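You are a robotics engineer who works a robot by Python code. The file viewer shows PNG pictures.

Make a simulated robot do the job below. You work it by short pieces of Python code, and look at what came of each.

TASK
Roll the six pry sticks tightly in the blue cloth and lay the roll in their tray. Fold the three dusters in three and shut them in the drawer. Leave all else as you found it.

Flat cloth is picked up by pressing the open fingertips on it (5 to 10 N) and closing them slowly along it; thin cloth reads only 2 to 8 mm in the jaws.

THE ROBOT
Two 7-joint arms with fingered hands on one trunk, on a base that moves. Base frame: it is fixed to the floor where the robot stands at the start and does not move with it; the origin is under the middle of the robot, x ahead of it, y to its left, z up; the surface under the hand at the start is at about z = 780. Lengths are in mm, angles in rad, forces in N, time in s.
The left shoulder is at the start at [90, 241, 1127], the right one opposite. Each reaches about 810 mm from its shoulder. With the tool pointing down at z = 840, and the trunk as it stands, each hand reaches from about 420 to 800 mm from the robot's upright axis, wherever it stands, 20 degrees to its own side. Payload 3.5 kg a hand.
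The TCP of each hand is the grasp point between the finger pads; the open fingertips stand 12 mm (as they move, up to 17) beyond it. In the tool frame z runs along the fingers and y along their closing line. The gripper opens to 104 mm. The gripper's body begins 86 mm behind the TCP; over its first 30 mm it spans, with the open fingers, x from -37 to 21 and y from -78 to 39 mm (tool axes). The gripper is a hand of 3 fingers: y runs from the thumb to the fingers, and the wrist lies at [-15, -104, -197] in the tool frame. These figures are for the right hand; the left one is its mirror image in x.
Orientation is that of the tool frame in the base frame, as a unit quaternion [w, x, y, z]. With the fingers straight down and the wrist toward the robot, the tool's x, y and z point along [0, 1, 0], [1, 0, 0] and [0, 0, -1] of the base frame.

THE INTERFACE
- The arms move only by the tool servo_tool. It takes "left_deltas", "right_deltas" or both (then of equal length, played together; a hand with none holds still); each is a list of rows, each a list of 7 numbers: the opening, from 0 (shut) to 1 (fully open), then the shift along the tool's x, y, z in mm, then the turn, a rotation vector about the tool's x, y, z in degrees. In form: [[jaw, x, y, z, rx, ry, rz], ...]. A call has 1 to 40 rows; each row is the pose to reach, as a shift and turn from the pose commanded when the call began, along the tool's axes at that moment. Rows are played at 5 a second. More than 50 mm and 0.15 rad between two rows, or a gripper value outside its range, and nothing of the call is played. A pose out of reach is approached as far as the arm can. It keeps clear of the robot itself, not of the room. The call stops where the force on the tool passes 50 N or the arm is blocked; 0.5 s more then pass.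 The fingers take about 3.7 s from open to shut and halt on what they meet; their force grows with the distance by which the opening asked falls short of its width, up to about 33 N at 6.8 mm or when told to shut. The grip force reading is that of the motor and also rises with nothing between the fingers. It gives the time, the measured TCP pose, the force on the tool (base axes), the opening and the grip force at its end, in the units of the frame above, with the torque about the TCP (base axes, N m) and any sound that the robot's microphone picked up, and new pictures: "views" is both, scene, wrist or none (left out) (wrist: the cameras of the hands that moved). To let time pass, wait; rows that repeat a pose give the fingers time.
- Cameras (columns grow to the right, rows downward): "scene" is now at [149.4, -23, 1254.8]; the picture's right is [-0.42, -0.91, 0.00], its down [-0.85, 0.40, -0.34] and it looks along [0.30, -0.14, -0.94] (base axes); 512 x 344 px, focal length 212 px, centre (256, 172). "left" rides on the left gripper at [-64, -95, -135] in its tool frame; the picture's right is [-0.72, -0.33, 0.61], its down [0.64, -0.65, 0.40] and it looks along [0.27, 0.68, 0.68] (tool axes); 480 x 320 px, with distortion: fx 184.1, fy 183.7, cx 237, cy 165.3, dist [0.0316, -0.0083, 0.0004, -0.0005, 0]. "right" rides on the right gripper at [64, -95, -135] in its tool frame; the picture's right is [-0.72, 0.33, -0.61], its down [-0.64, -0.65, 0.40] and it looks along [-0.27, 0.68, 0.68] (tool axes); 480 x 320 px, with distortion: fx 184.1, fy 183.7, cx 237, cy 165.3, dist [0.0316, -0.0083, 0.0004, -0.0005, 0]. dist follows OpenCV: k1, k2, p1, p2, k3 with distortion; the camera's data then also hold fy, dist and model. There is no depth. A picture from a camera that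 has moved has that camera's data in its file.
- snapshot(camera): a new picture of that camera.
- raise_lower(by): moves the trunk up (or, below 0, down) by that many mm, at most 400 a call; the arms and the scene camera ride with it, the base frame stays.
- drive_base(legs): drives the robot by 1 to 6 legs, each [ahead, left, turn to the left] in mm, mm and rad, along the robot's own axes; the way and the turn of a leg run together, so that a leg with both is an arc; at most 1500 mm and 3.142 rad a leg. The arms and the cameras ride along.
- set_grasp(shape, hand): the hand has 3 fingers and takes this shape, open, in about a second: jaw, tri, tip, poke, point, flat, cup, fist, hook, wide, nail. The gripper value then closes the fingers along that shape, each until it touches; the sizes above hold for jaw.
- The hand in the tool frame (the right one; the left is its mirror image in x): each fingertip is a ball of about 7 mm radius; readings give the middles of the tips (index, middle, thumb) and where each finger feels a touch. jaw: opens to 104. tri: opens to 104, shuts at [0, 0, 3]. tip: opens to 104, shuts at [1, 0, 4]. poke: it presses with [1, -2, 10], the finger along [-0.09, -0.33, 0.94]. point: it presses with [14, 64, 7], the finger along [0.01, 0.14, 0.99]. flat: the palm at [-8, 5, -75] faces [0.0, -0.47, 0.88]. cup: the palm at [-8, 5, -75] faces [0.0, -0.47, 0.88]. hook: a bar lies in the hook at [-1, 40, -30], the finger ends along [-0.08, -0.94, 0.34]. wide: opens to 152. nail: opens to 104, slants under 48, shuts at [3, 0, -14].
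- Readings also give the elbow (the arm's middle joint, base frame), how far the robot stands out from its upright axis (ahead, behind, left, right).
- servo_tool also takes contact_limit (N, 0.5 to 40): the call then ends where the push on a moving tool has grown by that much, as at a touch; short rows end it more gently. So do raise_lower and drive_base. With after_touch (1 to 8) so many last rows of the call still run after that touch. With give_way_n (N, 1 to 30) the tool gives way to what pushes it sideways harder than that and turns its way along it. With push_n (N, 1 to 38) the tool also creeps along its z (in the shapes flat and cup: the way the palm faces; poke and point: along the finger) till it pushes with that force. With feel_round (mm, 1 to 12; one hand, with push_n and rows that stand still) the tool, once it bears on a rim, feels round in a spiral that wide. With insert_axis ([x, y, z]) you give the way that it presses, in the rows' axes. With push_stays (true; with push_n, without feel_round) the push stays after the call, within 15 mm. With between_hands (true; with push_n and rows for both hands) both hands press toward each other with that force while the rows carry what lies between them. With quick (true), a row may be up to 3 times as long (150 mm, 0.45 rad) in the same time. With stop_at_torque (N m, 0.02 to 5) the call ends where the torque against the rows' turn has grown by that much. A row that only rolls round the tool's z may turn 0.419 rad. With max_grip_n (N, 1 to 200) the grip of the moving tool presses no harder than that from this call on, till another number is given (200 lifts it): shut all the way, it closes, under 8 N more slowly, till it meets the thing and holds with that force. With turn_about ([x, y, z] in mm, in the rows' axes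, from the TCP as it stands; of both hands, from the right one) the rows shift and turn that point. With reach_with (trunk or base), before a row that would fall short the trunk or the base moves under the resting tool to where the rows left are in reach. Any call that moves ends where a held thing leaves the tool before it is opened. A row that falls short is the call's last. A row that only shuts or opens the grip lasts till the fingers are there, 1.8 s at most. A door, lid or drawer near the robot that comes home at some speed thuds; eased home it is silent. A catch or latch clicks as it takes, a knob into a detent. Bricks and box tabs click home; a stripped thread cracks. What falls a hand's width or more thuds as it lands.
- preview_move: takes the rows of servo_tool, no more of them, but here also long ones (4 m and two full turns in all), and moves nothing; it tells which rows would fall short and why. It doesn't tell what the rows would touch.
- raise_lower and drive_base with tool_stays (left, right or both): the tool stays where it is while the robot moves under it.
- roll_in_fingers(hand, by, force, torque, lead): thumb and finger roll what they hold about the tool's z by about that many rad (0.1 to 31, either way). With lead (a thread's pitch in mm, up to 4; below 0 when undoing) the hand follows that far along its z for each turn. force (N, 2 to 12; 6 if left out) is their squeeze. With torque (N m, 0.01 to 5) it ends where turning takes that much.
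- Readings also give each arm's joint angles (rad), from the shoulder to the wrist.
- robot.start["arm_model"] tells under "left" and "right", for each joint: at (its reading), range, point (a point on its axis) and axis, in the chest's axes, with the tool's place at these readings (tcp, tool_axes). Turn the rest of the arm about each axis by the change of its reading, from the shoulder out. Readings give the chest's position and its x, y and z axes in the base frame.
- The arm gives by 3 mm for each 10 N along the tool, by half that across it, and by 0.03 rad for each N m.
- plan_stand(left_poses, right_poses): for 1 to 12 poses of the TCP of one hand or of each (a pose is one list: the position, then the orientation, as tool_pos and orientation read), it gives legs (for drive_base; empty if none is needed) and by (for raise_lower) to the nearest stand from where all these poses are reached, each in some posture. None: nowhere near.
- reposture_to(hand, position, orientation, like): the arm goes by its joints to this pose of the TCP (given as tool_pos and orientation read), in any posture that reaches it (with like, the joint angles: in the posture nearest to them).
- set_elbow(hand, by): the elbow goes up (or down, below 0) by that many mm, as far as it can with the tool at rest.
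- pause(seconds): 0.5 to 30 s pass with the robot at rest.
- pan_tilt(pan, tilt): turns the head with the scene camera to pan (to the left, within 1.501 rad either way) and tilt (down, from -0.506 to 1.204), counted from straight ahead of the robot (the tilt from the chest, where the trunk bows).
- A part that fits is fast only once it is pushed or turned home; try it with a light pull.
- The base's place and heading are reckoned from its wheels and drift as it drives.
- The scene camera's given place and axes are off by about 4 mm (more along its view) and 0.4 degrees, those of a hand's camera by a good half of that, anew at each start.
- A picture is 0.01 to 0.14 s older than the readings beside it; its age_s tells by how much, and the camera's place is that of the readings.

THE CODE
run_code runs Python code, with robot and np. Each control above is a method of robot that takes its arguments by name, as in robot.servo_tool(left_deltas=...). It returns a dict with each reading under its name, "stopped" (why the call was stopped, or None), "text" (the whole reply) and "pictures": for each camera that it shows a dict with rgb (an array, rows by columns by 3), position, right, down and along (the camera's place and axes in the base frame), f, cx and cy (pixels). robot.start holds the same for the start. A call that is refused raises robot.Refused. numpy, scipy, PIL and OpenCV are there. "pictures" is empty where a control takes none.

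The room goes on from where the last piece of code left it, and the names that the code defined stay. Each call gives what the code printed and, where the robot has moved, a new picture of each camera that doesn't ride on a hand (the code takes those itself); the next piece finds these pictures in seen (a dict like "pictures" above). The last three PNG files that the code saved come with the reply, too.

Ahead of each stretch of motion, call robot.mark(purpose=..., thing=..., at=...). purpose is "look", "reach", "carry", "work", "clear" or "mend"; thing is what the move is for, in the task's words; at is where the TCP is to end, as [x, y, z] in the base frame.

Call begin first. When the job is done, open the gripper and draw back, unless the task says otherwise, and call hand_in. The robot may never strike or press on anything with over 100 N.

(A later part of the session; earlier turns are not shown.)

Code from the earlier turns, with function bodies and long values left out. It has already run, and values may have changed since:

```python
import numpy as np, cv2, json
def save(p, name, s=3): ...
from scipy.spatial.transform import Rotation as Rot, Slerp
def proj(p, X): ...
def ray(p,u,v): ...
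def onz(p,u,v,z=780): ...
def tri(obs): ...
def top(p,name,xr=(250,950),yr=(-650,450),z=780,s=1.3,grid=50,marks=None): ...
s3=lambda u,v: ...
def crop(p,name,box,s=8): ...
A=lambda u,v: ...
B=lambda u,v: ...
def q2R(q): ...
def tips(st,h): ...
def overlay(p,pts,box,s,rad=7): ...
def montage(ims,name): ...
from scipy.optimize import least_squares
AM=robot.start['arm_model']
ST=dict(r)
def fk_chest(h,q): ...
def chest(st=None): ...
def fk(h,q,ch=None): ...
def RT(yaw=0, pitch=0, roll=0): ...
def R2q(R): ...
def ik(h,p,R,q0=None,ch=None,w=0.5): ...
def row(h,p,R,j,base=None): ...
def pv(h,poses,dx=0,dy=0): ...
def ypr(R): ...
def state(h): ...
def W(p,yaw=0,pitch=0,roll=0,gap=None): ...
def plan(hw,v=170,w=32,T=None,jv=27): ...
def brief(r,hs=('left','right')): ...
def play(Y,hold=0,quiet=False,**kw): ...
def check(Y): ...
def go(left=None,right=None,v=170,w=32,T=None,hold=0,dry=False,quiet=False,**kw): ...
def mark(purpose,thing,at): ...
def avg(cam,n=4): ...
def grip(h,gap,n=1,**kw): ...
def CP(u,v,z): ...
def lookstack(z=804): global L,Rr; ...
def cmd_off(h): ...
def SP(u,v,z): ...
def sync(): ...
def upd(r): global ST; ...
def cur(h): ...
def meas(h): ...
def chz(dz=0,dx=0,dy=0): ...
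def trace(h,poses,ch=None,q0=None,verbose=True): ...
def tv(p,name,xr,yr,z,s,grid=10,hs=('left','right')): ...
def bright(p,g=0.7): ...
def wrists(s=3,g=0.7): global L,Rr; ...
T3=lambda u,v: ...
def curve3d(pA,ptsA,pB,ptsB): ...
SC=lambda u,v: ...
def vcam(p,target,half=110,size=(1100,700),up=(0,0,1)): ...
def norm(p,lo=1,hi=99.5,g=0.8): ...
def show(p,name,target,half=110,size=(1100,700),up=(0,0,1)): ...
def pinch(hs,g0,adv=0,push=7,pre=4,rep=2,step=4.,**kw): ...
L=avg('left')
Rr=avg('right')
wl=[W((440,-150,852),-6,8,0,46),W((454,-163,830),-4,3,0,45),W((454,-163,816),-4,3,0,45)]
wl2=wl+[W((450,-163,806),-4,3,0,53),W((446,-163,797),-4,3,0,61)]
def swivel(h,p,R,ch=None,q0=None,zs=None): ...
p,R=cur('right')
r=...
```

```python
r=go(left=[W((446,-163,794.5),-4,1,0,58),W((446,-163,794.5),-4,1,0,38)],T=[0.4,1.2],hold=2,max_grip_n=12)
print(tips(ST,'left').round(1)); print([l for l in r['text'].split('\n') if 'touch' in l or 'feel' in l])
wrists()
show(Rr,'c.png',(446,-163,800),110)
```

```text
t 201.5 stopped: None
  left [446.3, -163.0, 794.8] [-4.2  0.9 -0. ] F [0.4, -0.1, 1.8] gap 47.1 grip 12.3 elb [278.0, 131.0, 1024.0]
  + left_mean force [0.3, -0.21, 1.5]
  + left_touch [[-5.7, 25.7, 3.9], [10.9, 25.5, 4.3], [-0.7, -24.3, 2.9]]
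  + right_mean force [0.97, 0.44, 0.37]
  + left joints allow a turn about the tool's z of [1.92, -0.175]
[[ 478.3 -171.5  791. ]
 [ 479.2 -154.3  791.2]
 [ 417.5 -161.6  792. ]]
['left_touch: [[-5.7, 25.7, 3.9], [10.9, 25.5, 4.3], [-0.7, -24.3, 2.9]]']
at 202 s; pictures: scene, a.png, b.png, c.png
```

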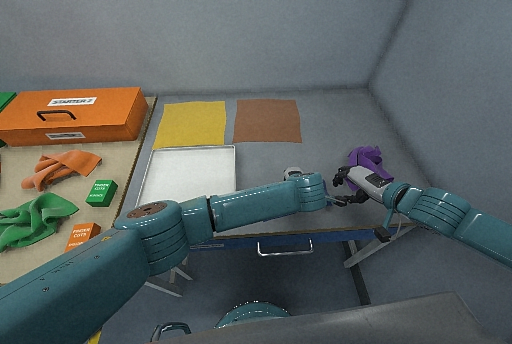

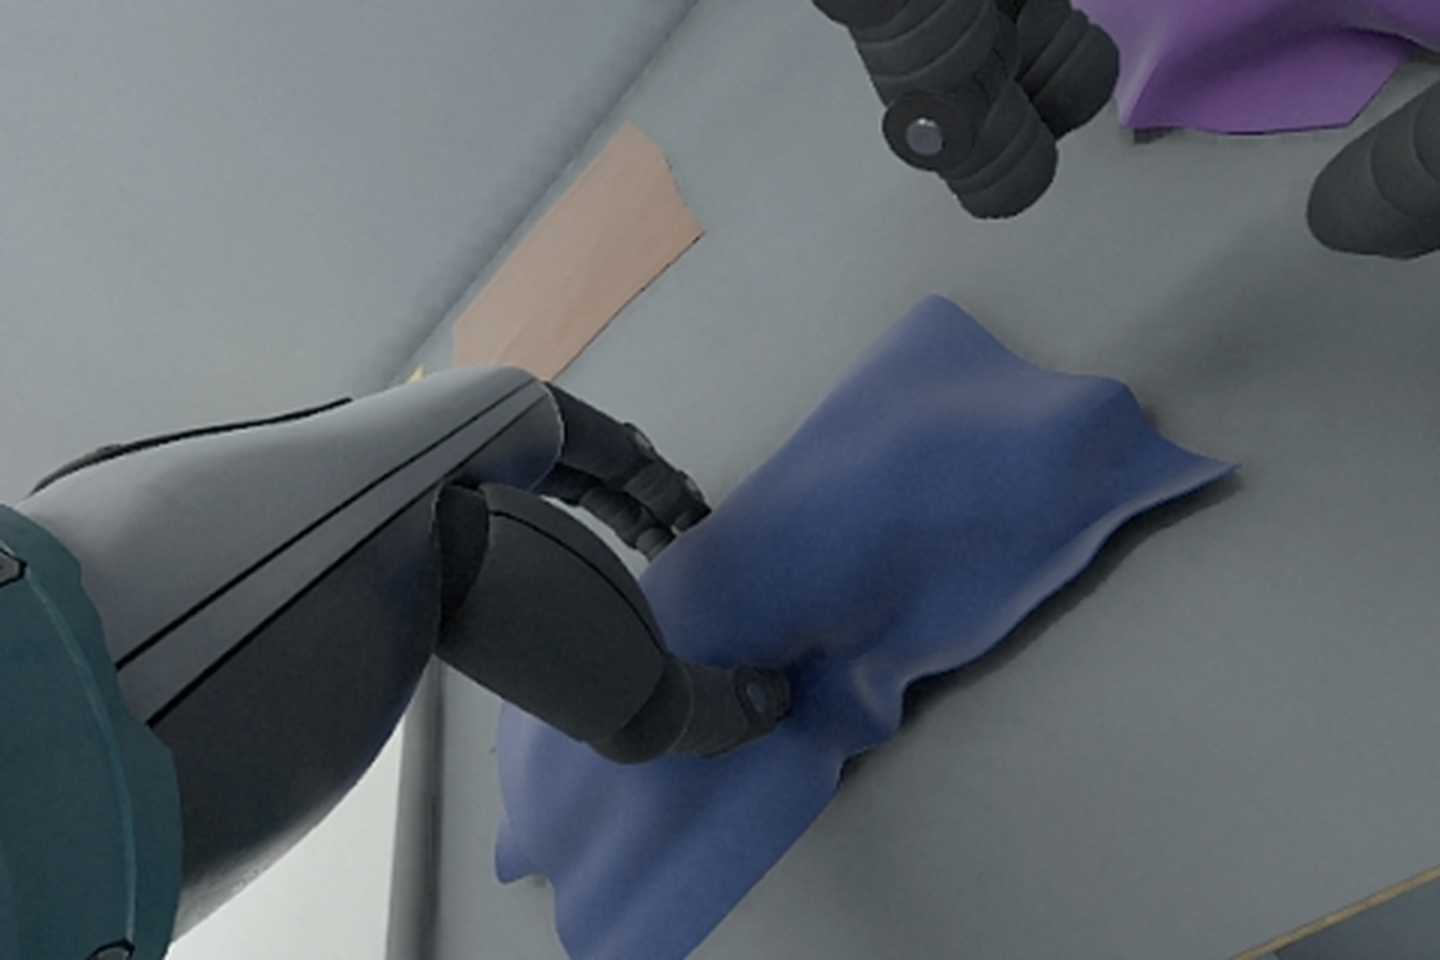

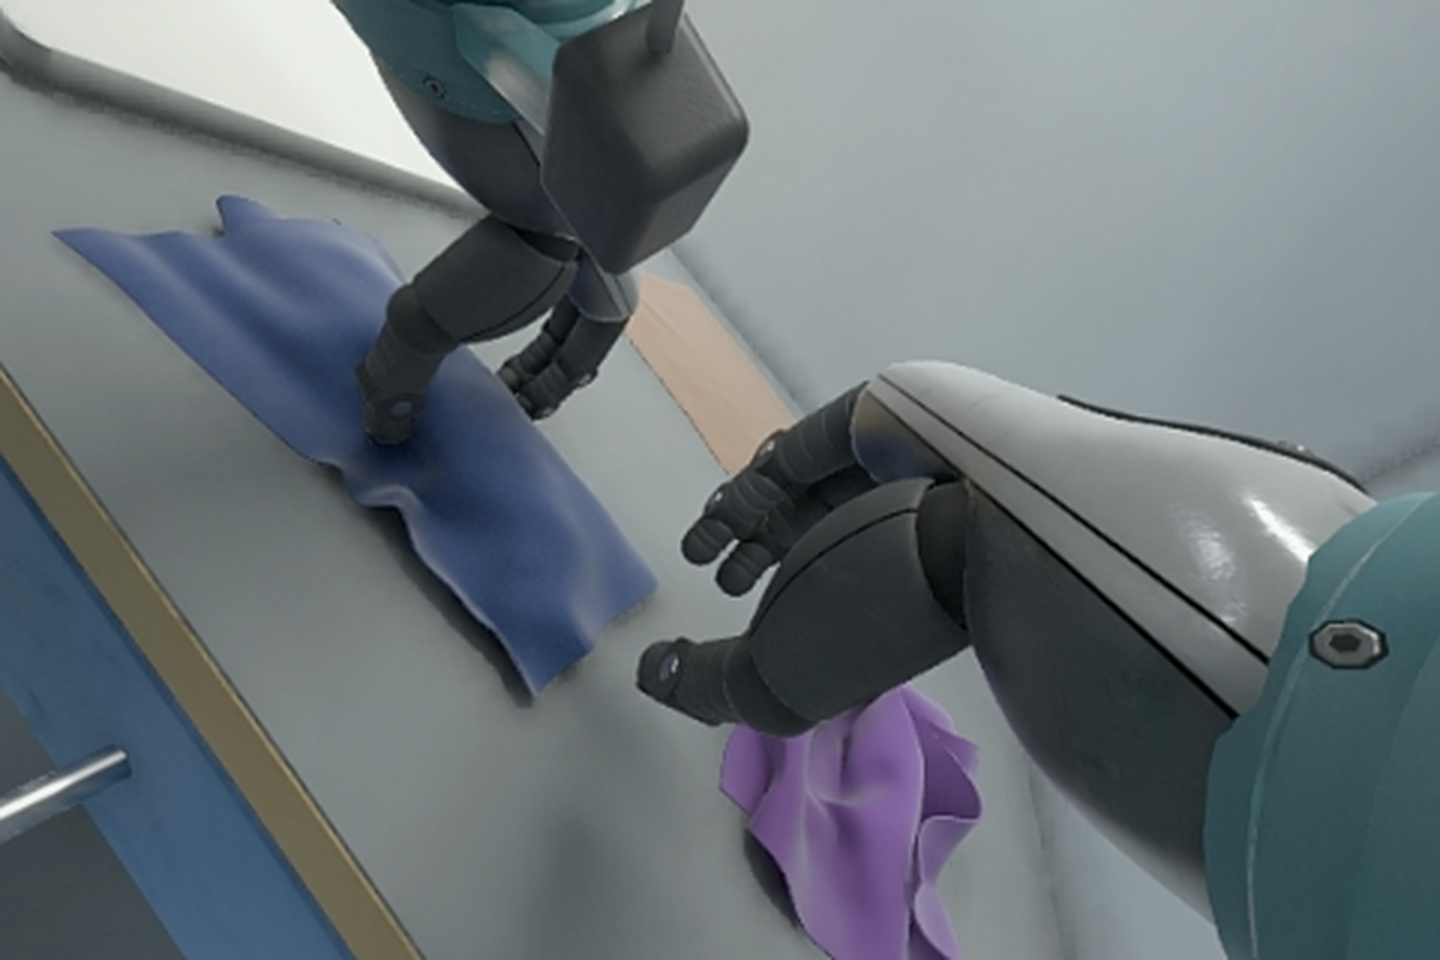

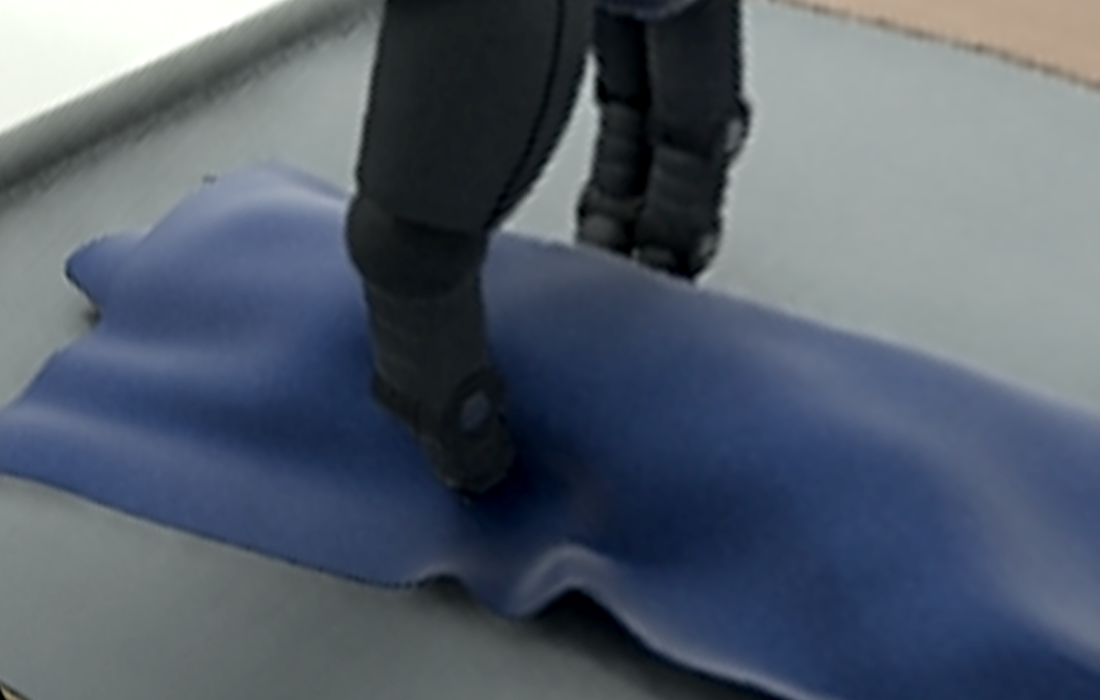

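```python
mark('carry','roll of pry sticks in the blue cloth',[560,150,801])
r=go(left=[W((447,-163,812),-4,1,0),W((455,-150,852),-4,1,0),W((468,-120,872),-4,1,0)],T=[0.7,0.7,0.7])
print(tips(ST,'left').round(1))
wrists()
show(Rr,'c.png',(468,-120,860),150)
```

```text
t 204.1 stopped: None
  left [467.8, -119.8, 871.9] [-4.2  1.  -0.1] F [-0.5, -0.5, -1.6] gap 45.9 grip 12.0 elb [326.0, 181.0, 1067.0]
  + left_touch [[-6.1, 25.8, 4.1], [11.7, 25.2, 4.3], [0.2, -24.5, 2.4]]
  + left joints allow a turn about the tool's z of [2.094, -0.698]
[[ 497.1 -127.9  868.9]
 [ 499.  -111.6  867.4]
 [ 438.5 -118.1  867.9]]
at 204 s; pictures: scene, a.png, b.png, c.png
```

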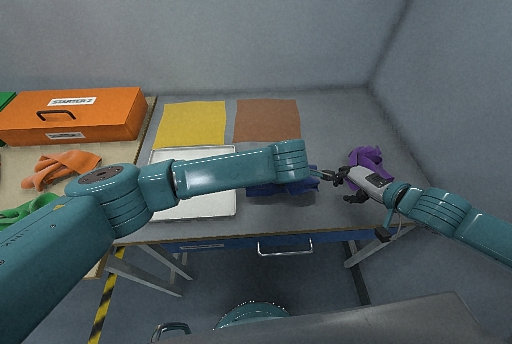

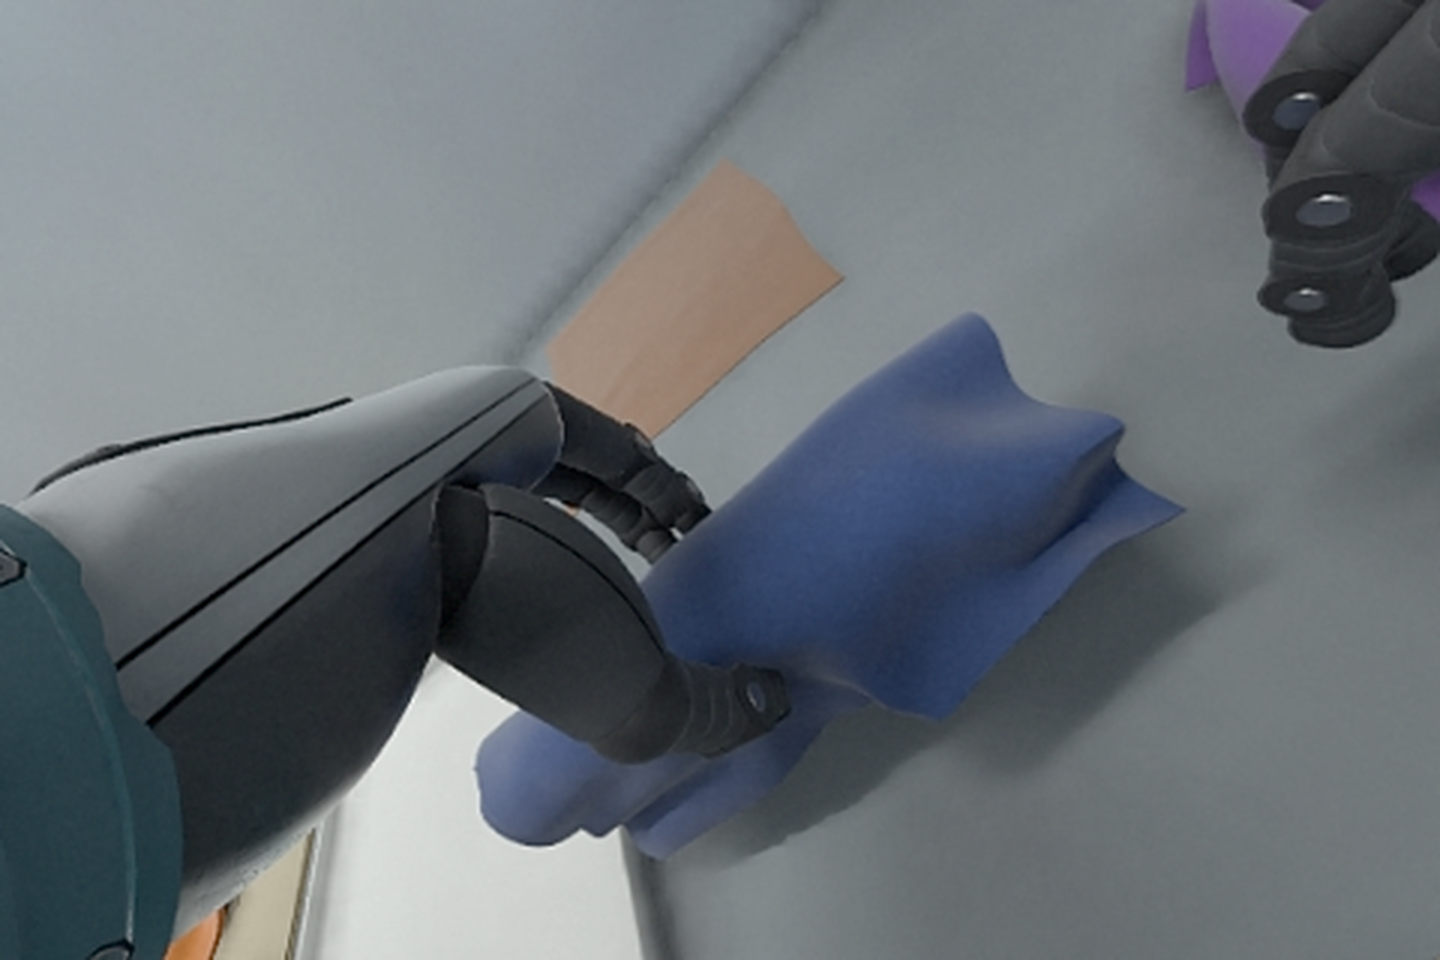

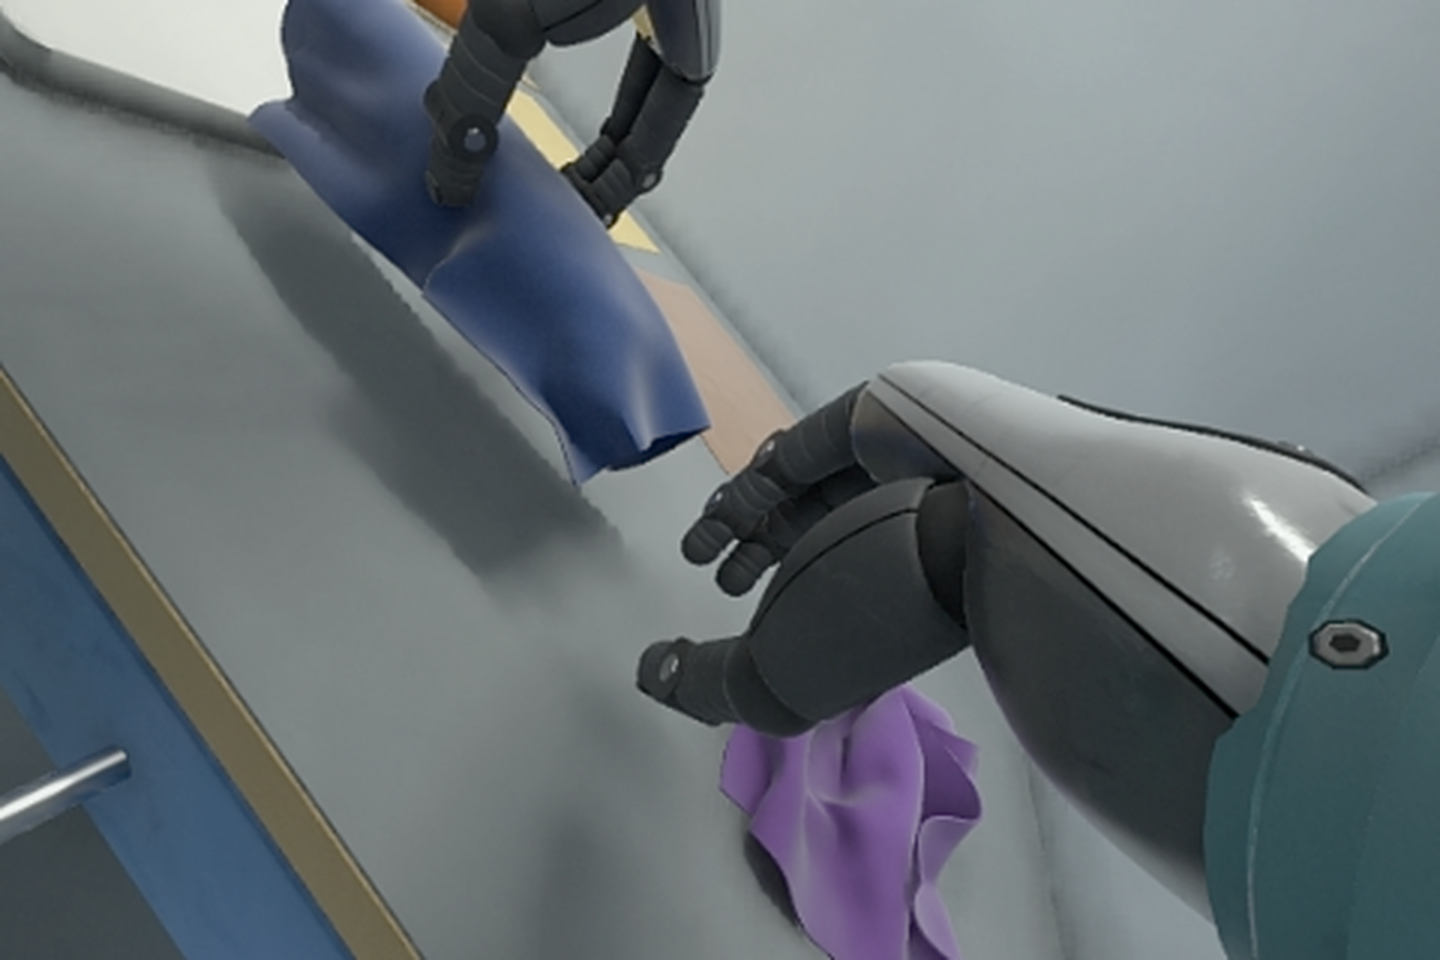

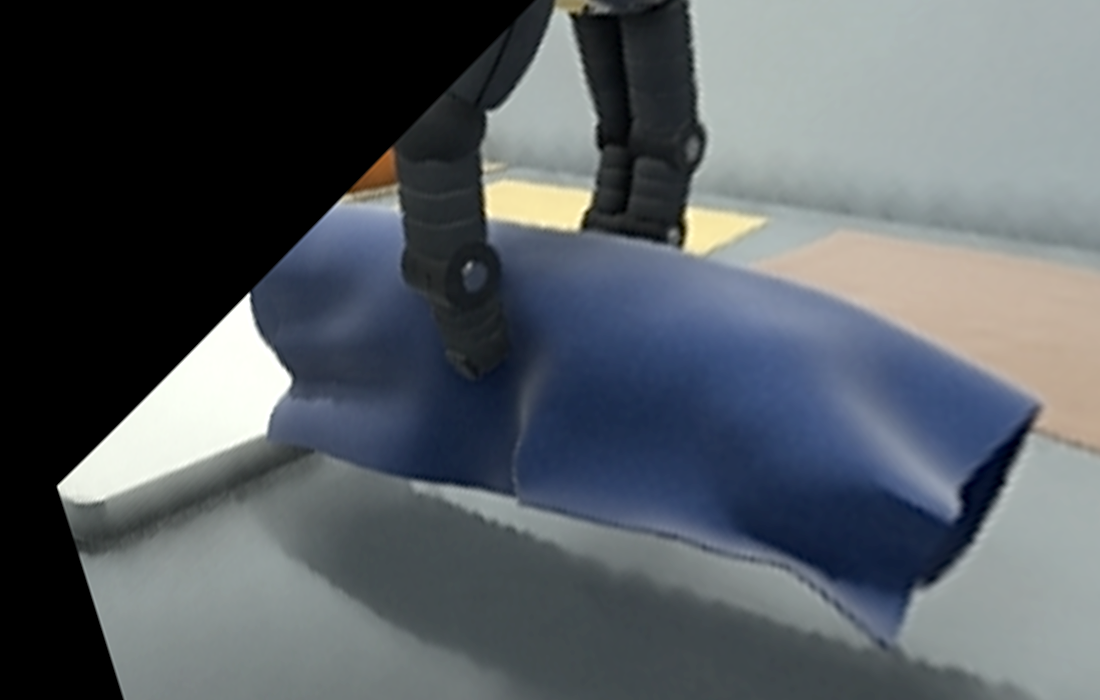

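```python
def t2(a,b,s=3):
    return tri([(L,(a[0]+.5)/s-.5,(a[1]+.5)/s-.5),(Rr,(b[0]+.5)/s-.5,(b[1]+.5)/s-.5)])
for n,a,b in [('crease',(940,718),(424,293)),('Rcorner',(1185,510),(578,487)),('Lcorner',(660,857),(252,118)),('R end front',(975,315),(709,429)),('R end rear',(1123,425),(645,449))]:
    print(n,t2(a,b))
wl=[W((540,20,880),-4,1,0),W((600,135,866),-4,1,0),W((606,148,838),-4,1,0),W((585,150,818),-4,1,0),W((545,153,808),-4,1,0),W((520,154,803),-4,1,0)]
trace('left',wl); go(left=wl,dry=True)
```

```text
crease (array([ 415.13612035, -147.44962879,  846.52367253]), array([1., 1.]))
Rcorner (array([ 422.92472169, -227.90933147,  835.99296467]), array([1.8, 1.8]))
Lcorner (array([444.60190772, -25.45009608, 819.28690859]), array([1.7, 1.7]))
R end front (array([ 497.40843122, -237.21864191,  859.90254943]), array([1.3, 1.3]))
R end rear (array([ 440.42963109, -231.72486658,  856.98148037]), array([2.4, 2.4]))
   l [540  20 880  -4   1   0] err 0.0 margin 0.63 j6 elb [ 332.  303. 1081.] q4 1.63 q6 -1.38
   l [600 135 866  -4   1   0] err 0.0 margin 0.90 j6 elb [ 313.  369. 1093.] q4 1.52 q6 -1.11
   l [606 148 838  -4   1   0] err 0.0 margin 0.93 j2 elb [ 309.  369. 1083.] q4 1.44 q6 -1.02
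   l [585 150 818  -4   1   0] err 0.0 margin 0.97 j2 elb [ 298.  378. 1073.] q4 1.51 q6 -1.02
   l [545 153 808  -4   1   0] err 0.0 margin 0.84 j4 elb [ 280.  398. 1065.] q4 1.67 q6 -1.08
   l [520 154 803  -4   1   0] err 0.0 margin 0.74 j4 elb [ 269.  408. 1060.] q4 1.77 q6 -1.11
14 rows every row is in reach
left fingertips at the last pose, as now bent (base frame): [[548.0, 146.0, 800.0], [551.0, 163.0, 800.0], [490.0, 156.0, 799.0]]
at 205 s; pictures: scene
```

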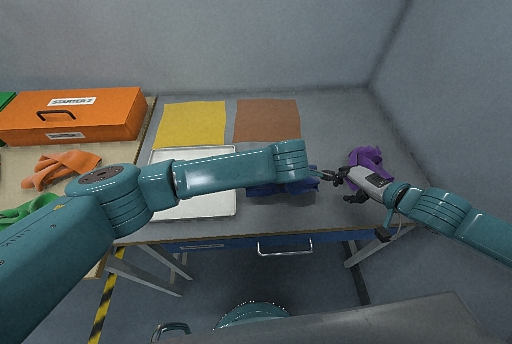

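```python
wl=[W((520,-20,888),-4,12,0),W((592,115,888),-4,32,0),W((617,151,872),-4,40,0),W((614,152,858),-4,40,0)]
trace('left',wl)
r=go(left=wl,v=150,w=26)
print(tips(ST,'left').round(1))
wrists()
show(Rr,'c.png',(600,150,840),150)
```

```text
l [520 -20 888  -4  12   0] err 0.0 margin 0.54 j6 elb [ 332.  281. 1071.] q4 1.73 q6 -1.46
   l [592 115 888  -4  32   0] err 0.0 margin 0.72 j4 elb [ 290.  390. 1072.] q4 1.79 q6 -1.13
   l [617 151 872  -4  40   0] err 0.0 margin 0.85 j4 elb [ 275.  401. 1061.] q4 1.66 q6 -1.00
   l [614 152 858  -4  40   0] err 0.0 margin 0.88 j4 elb [ 272.  398. 1054.] q4 1.63 q6 -0.99
t 207.5 stopped: None
  left [612.6, 152.8, 857.6] [-4.  40.2  0.1] F [-0.1, -0.4, -0.1] gap 45.9 grip 12.2 elb [272.0, 399.0, 1055.0]
  + left_touch [[-5.7, 26.0, 4.1], [11.5, 24.7, 4.1], [-0.6, -24.3, 2.9]]
  + left joints allow a turn about the tool's z of [5.585, -3.142]
[[637.2 145.2 874.2]
 [639.7 161.4 873.4]
 [592.  153.7 836.8]]
at 208 s; pictures: scene, a.png, b.png, c.png
```

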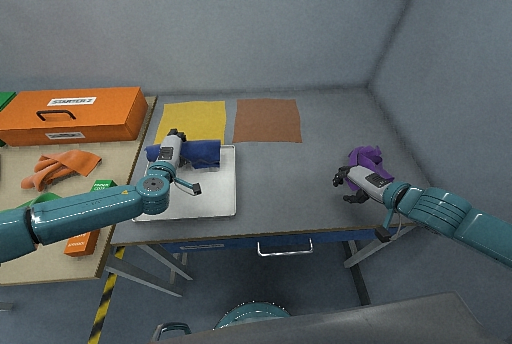

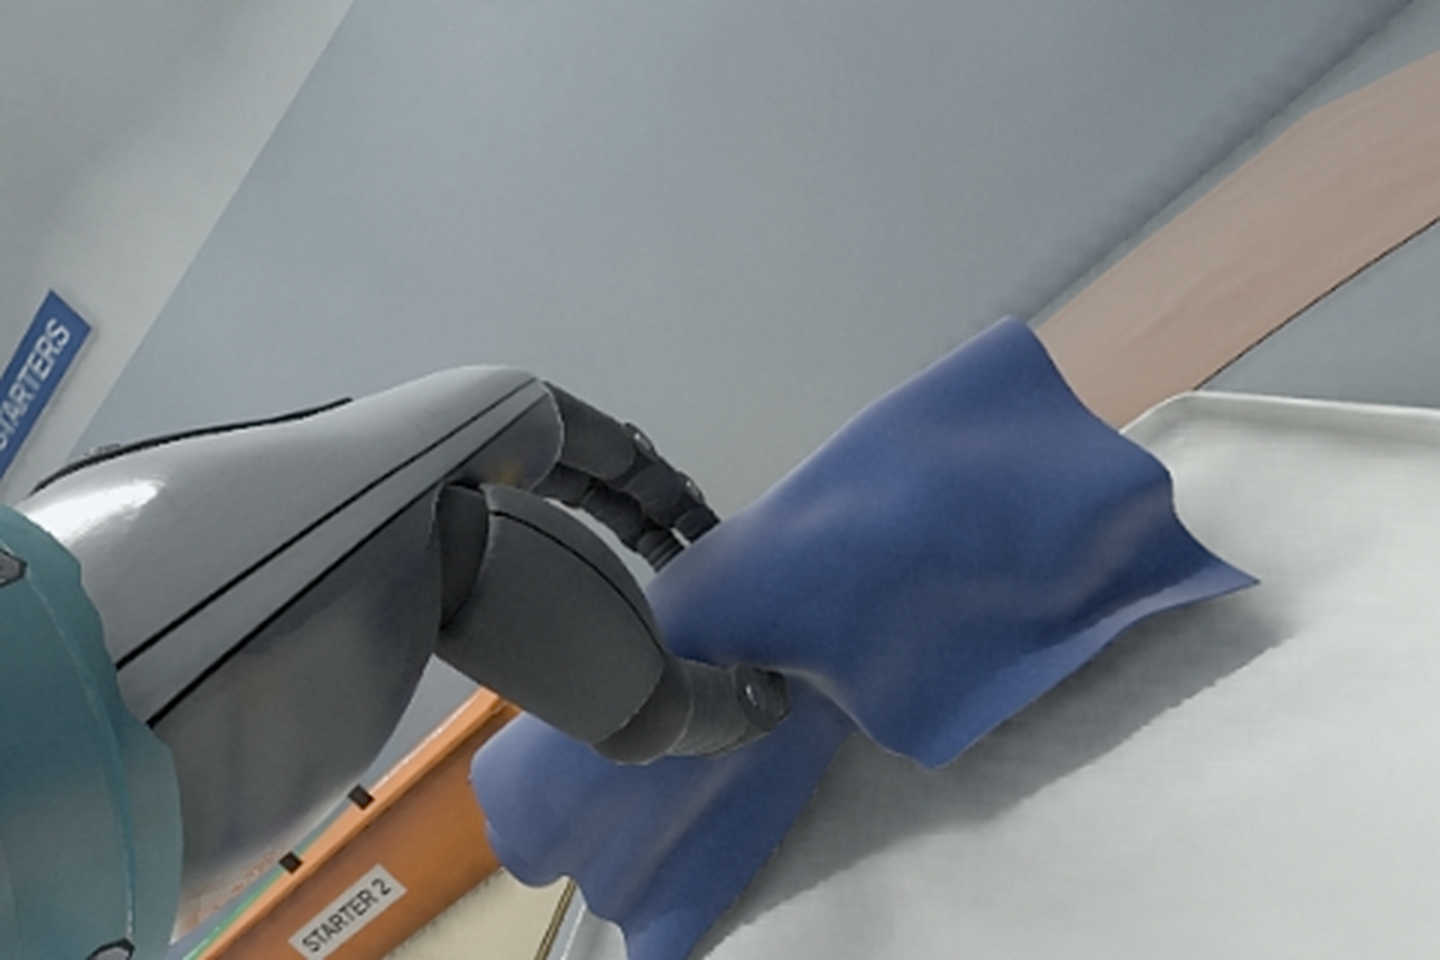

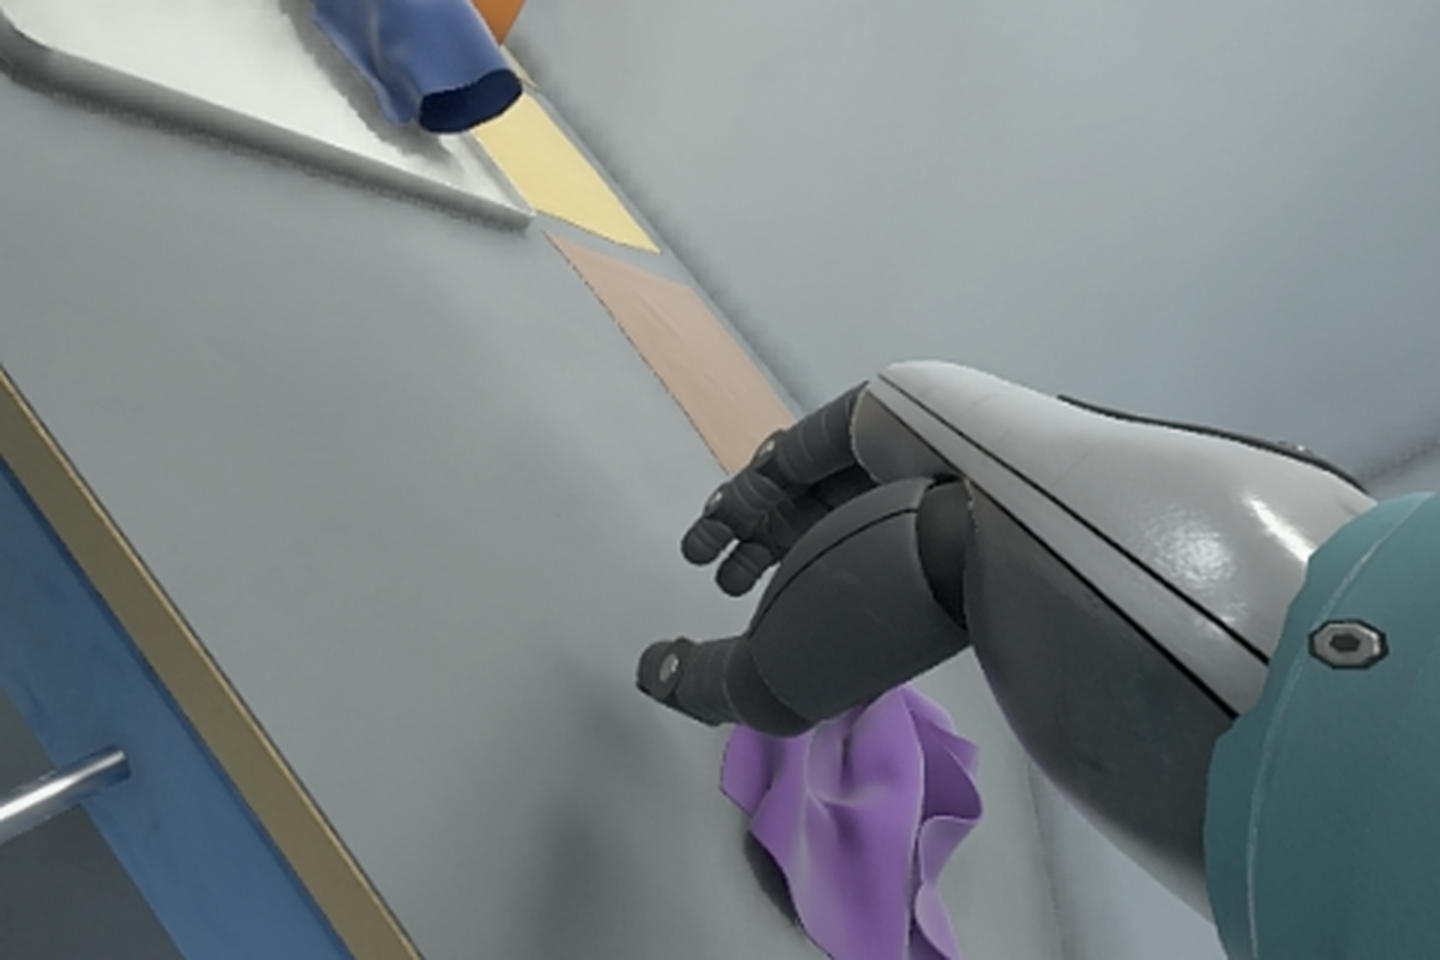

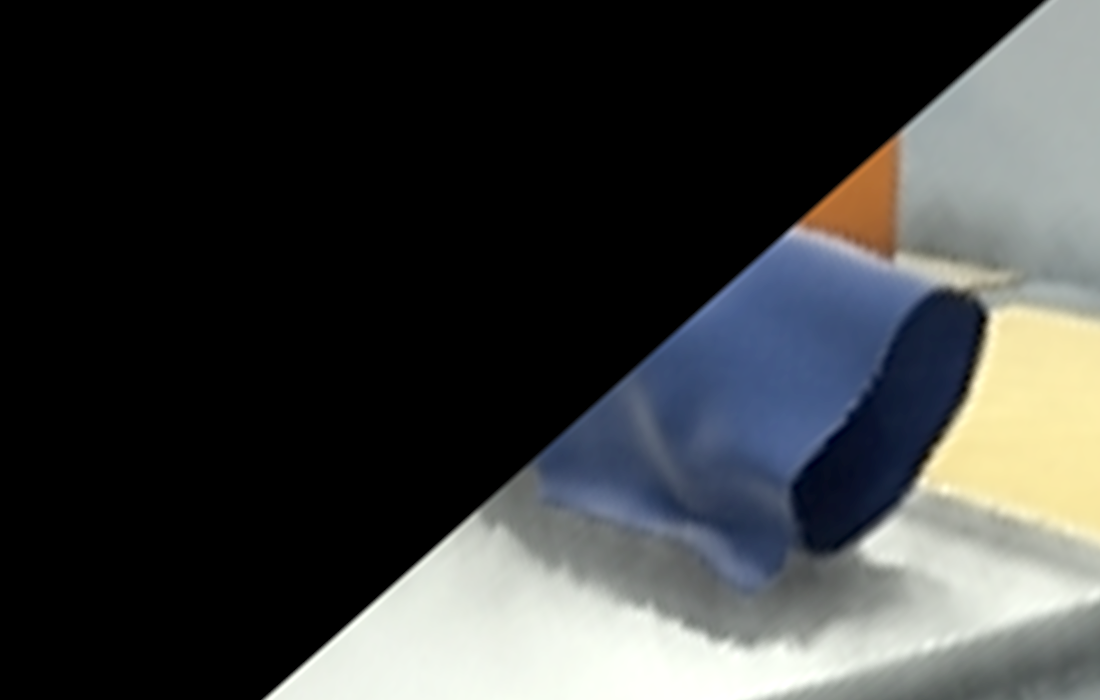

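```python
for n,a,b in [('crease',(935,768),(317,22)),('Rcorner',(1258,582),(400,123)),('R end front',(1012,317),(512,70)),('R end rear',(1168,475),(420,105)),('edge',(1140,618),(385,90))]:
    print(n,t2(a,b))
S=avg('scene'); crop(S,'s.png',(120,110,250,230),8)
```

```text
crease (array([582.04495322, 131.39376103, 802.67727563]), array([3.8, 3.8]))
Rcorner (array([579.94075437,  49.39571651, 799.8670444 ]), array([5.2, 5.2]))
R end front (array([624.67911516,  35.38822018, 868.29580411]), array([2.4, 2.4]))
R end rear (array([587.42365872,  45.89028092, 820.89966838]), array([0.2, 0.2]))
edge (array([583.13628524,  71.36292789, 805.62719124]), array([5.1, 5.1]))
at 208 s; pictures: s.png
```

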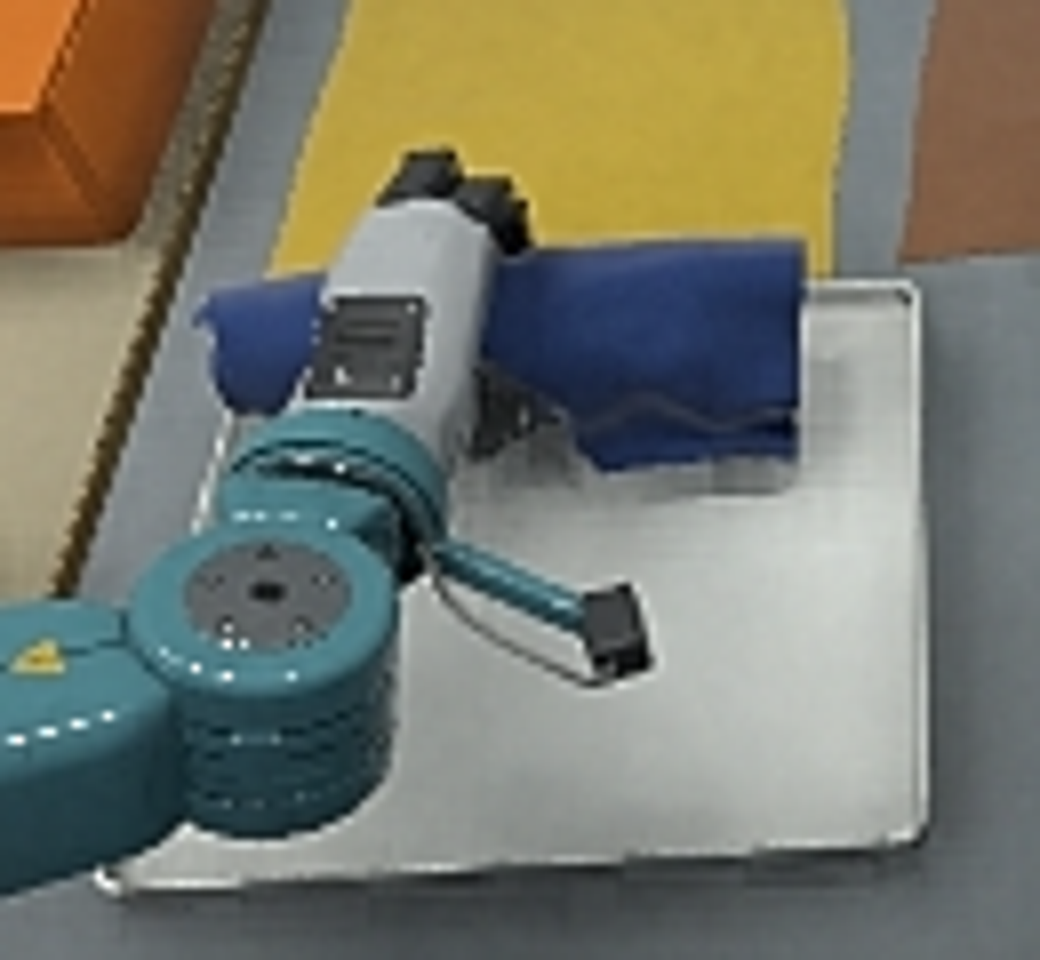

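```python
def TH(x,z,th,gap=None):
    t=np.radians(th); X=x+30*np.cos(t)-3*np.sin(t)
    return W((X,157-(X-535)*0.07,z+30*np.sin(t)+3*np.cos(t)),-4,th,0,gap)
mark('work','roll of pry sticks: tuck the cloth end under',[535,157,802])
r=go(left=[TH(587,824,48),TH(570,812,48),TH(550,804,42)],T=[0.6,0.6,0.6])
wrists()
show(Rr,'c.png',(570,100,810),130)
```

```text
t 209.8 stopped: None
  left [570.0, 153.8, 827.2] [-3.7 42.1 -0. ] F [0.1, -0.4, -0.4] gap 45.9 grip 12.0 elb [250.0, 404.0, 1034.0]
  + left_touch [[-6.3, 26.2, 3.9], [10.9, 25.2, 3.9], [0.9, -24.4, 2.5]]
  + left joints allow a turn about the tool's z of [5.585, -2.967]
at 210 s; pictures: scene, a.png, b.png, c.png
```

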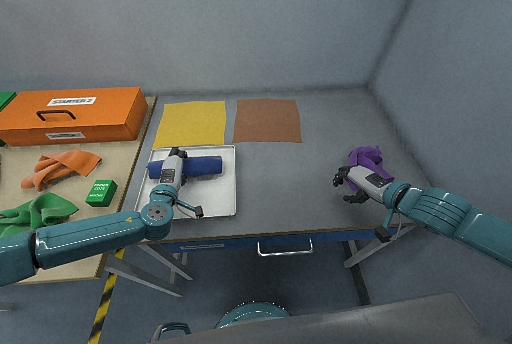

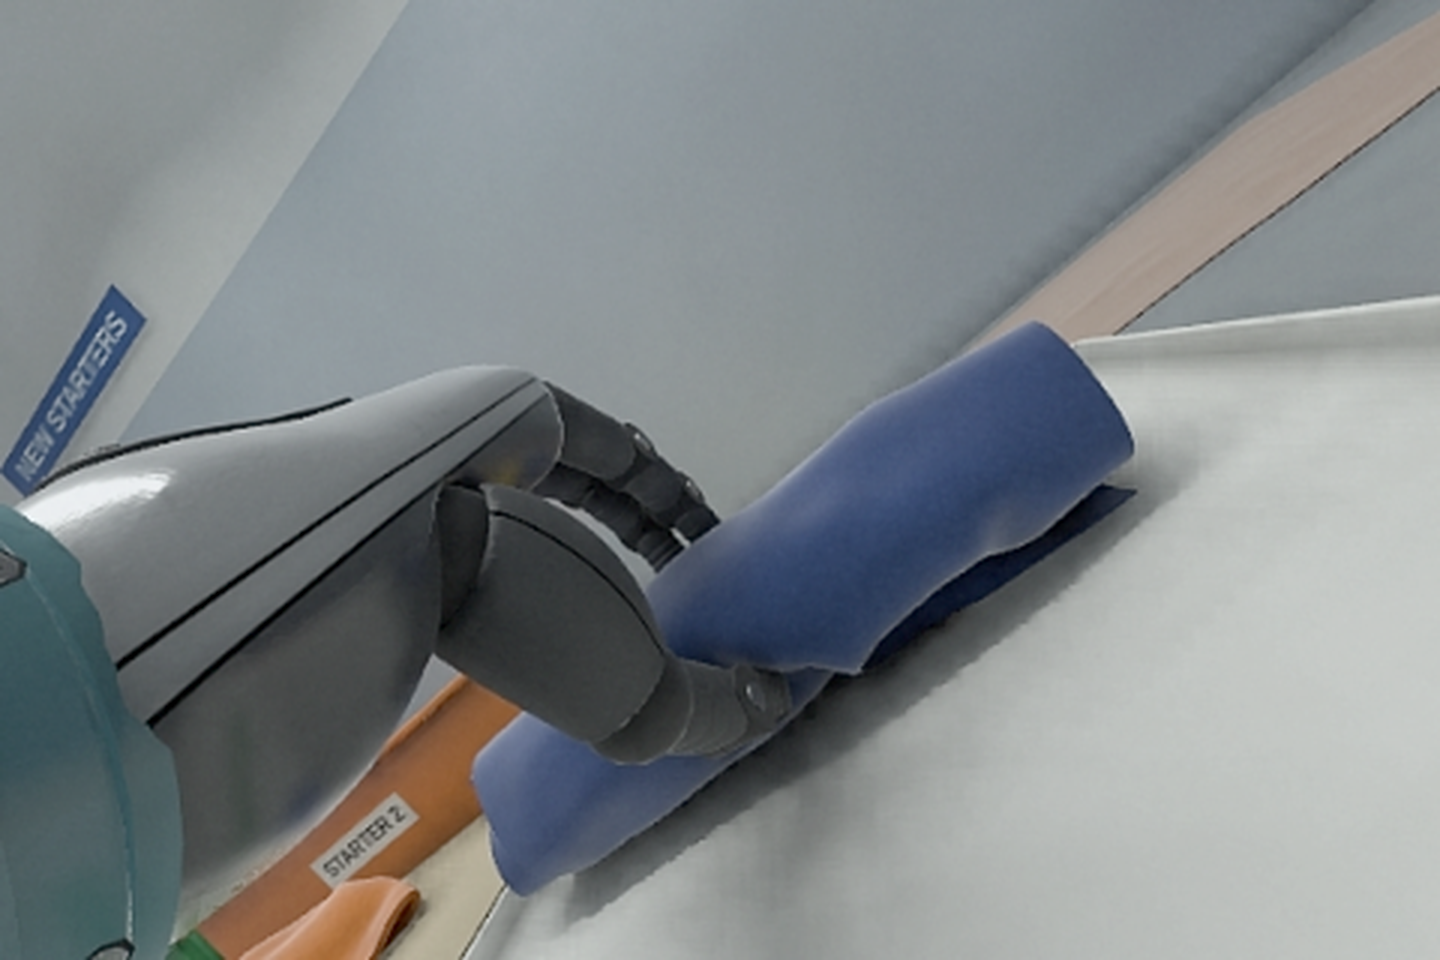

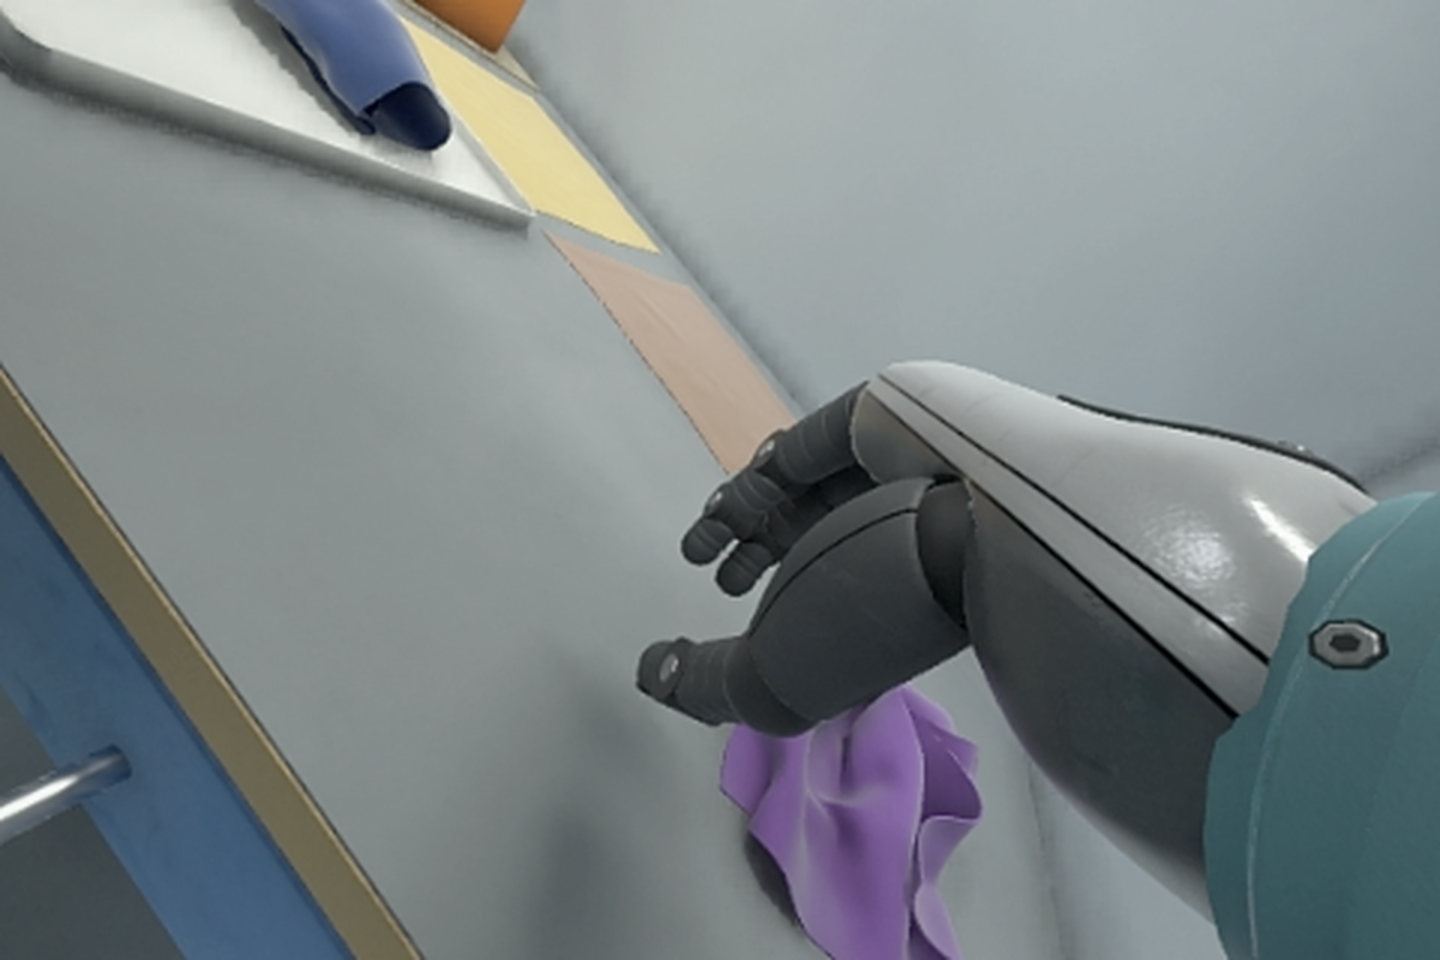

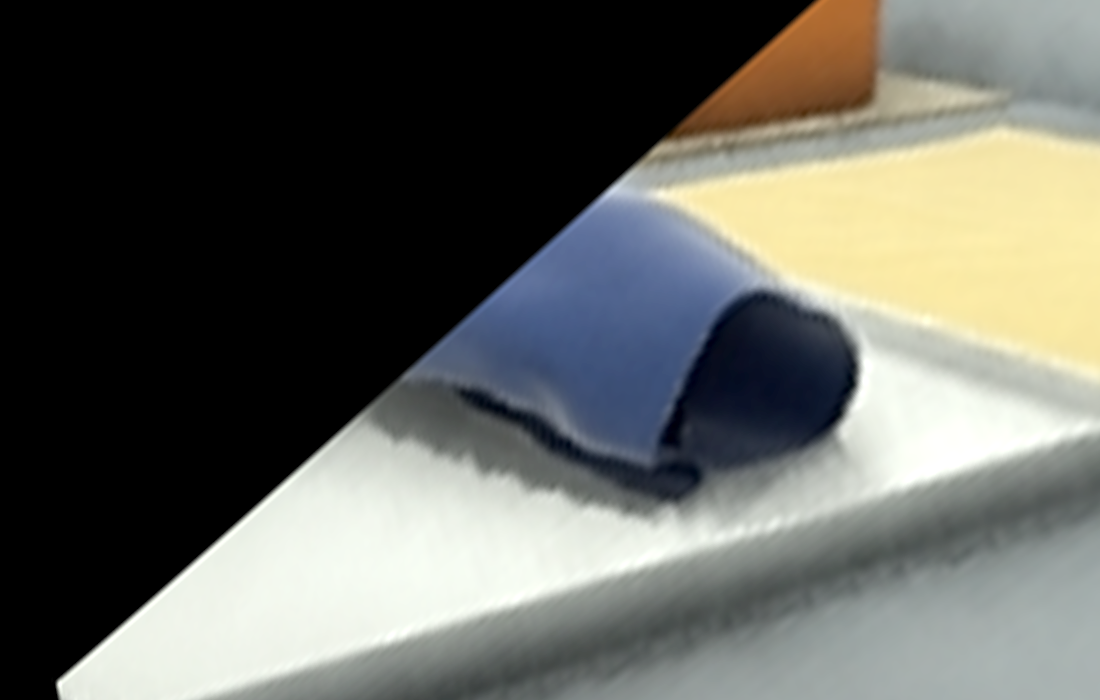

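```python
print(onz(L,1137/3,491/3,788), onz(L,865/3,668/3,788), onz(L,1000/3,588/3,788))
for n,a,b in [('Rcorner',(1137,491),(368,132)),('fold',(1133,452),(360,113)),('crease',(860,672),(283,25))]:
    print(n,t2(a,b))
show(L,'c.png',(550,80,795),70); show(Rr,'d.png',(560,45,800),60)
```

```text
[552.41849351  51.6137753  788.        ] [562.82106492 133.84055953 788.        ] [553.55792071  90.70166187 788.        ]
Rcorner (array([564.1142523 ,  48.42935432, 787.20014932]), array([4.3, 4.3]))
fold (array([553.74101453,  46.63759517, 798.92479841]), array([2.6, 2.6]))
crease (array([570.94214789, 137.38183063, 788.41695334]), array([3.6, 3.6]))
at 210 s; pictures: c.png, d.png
```

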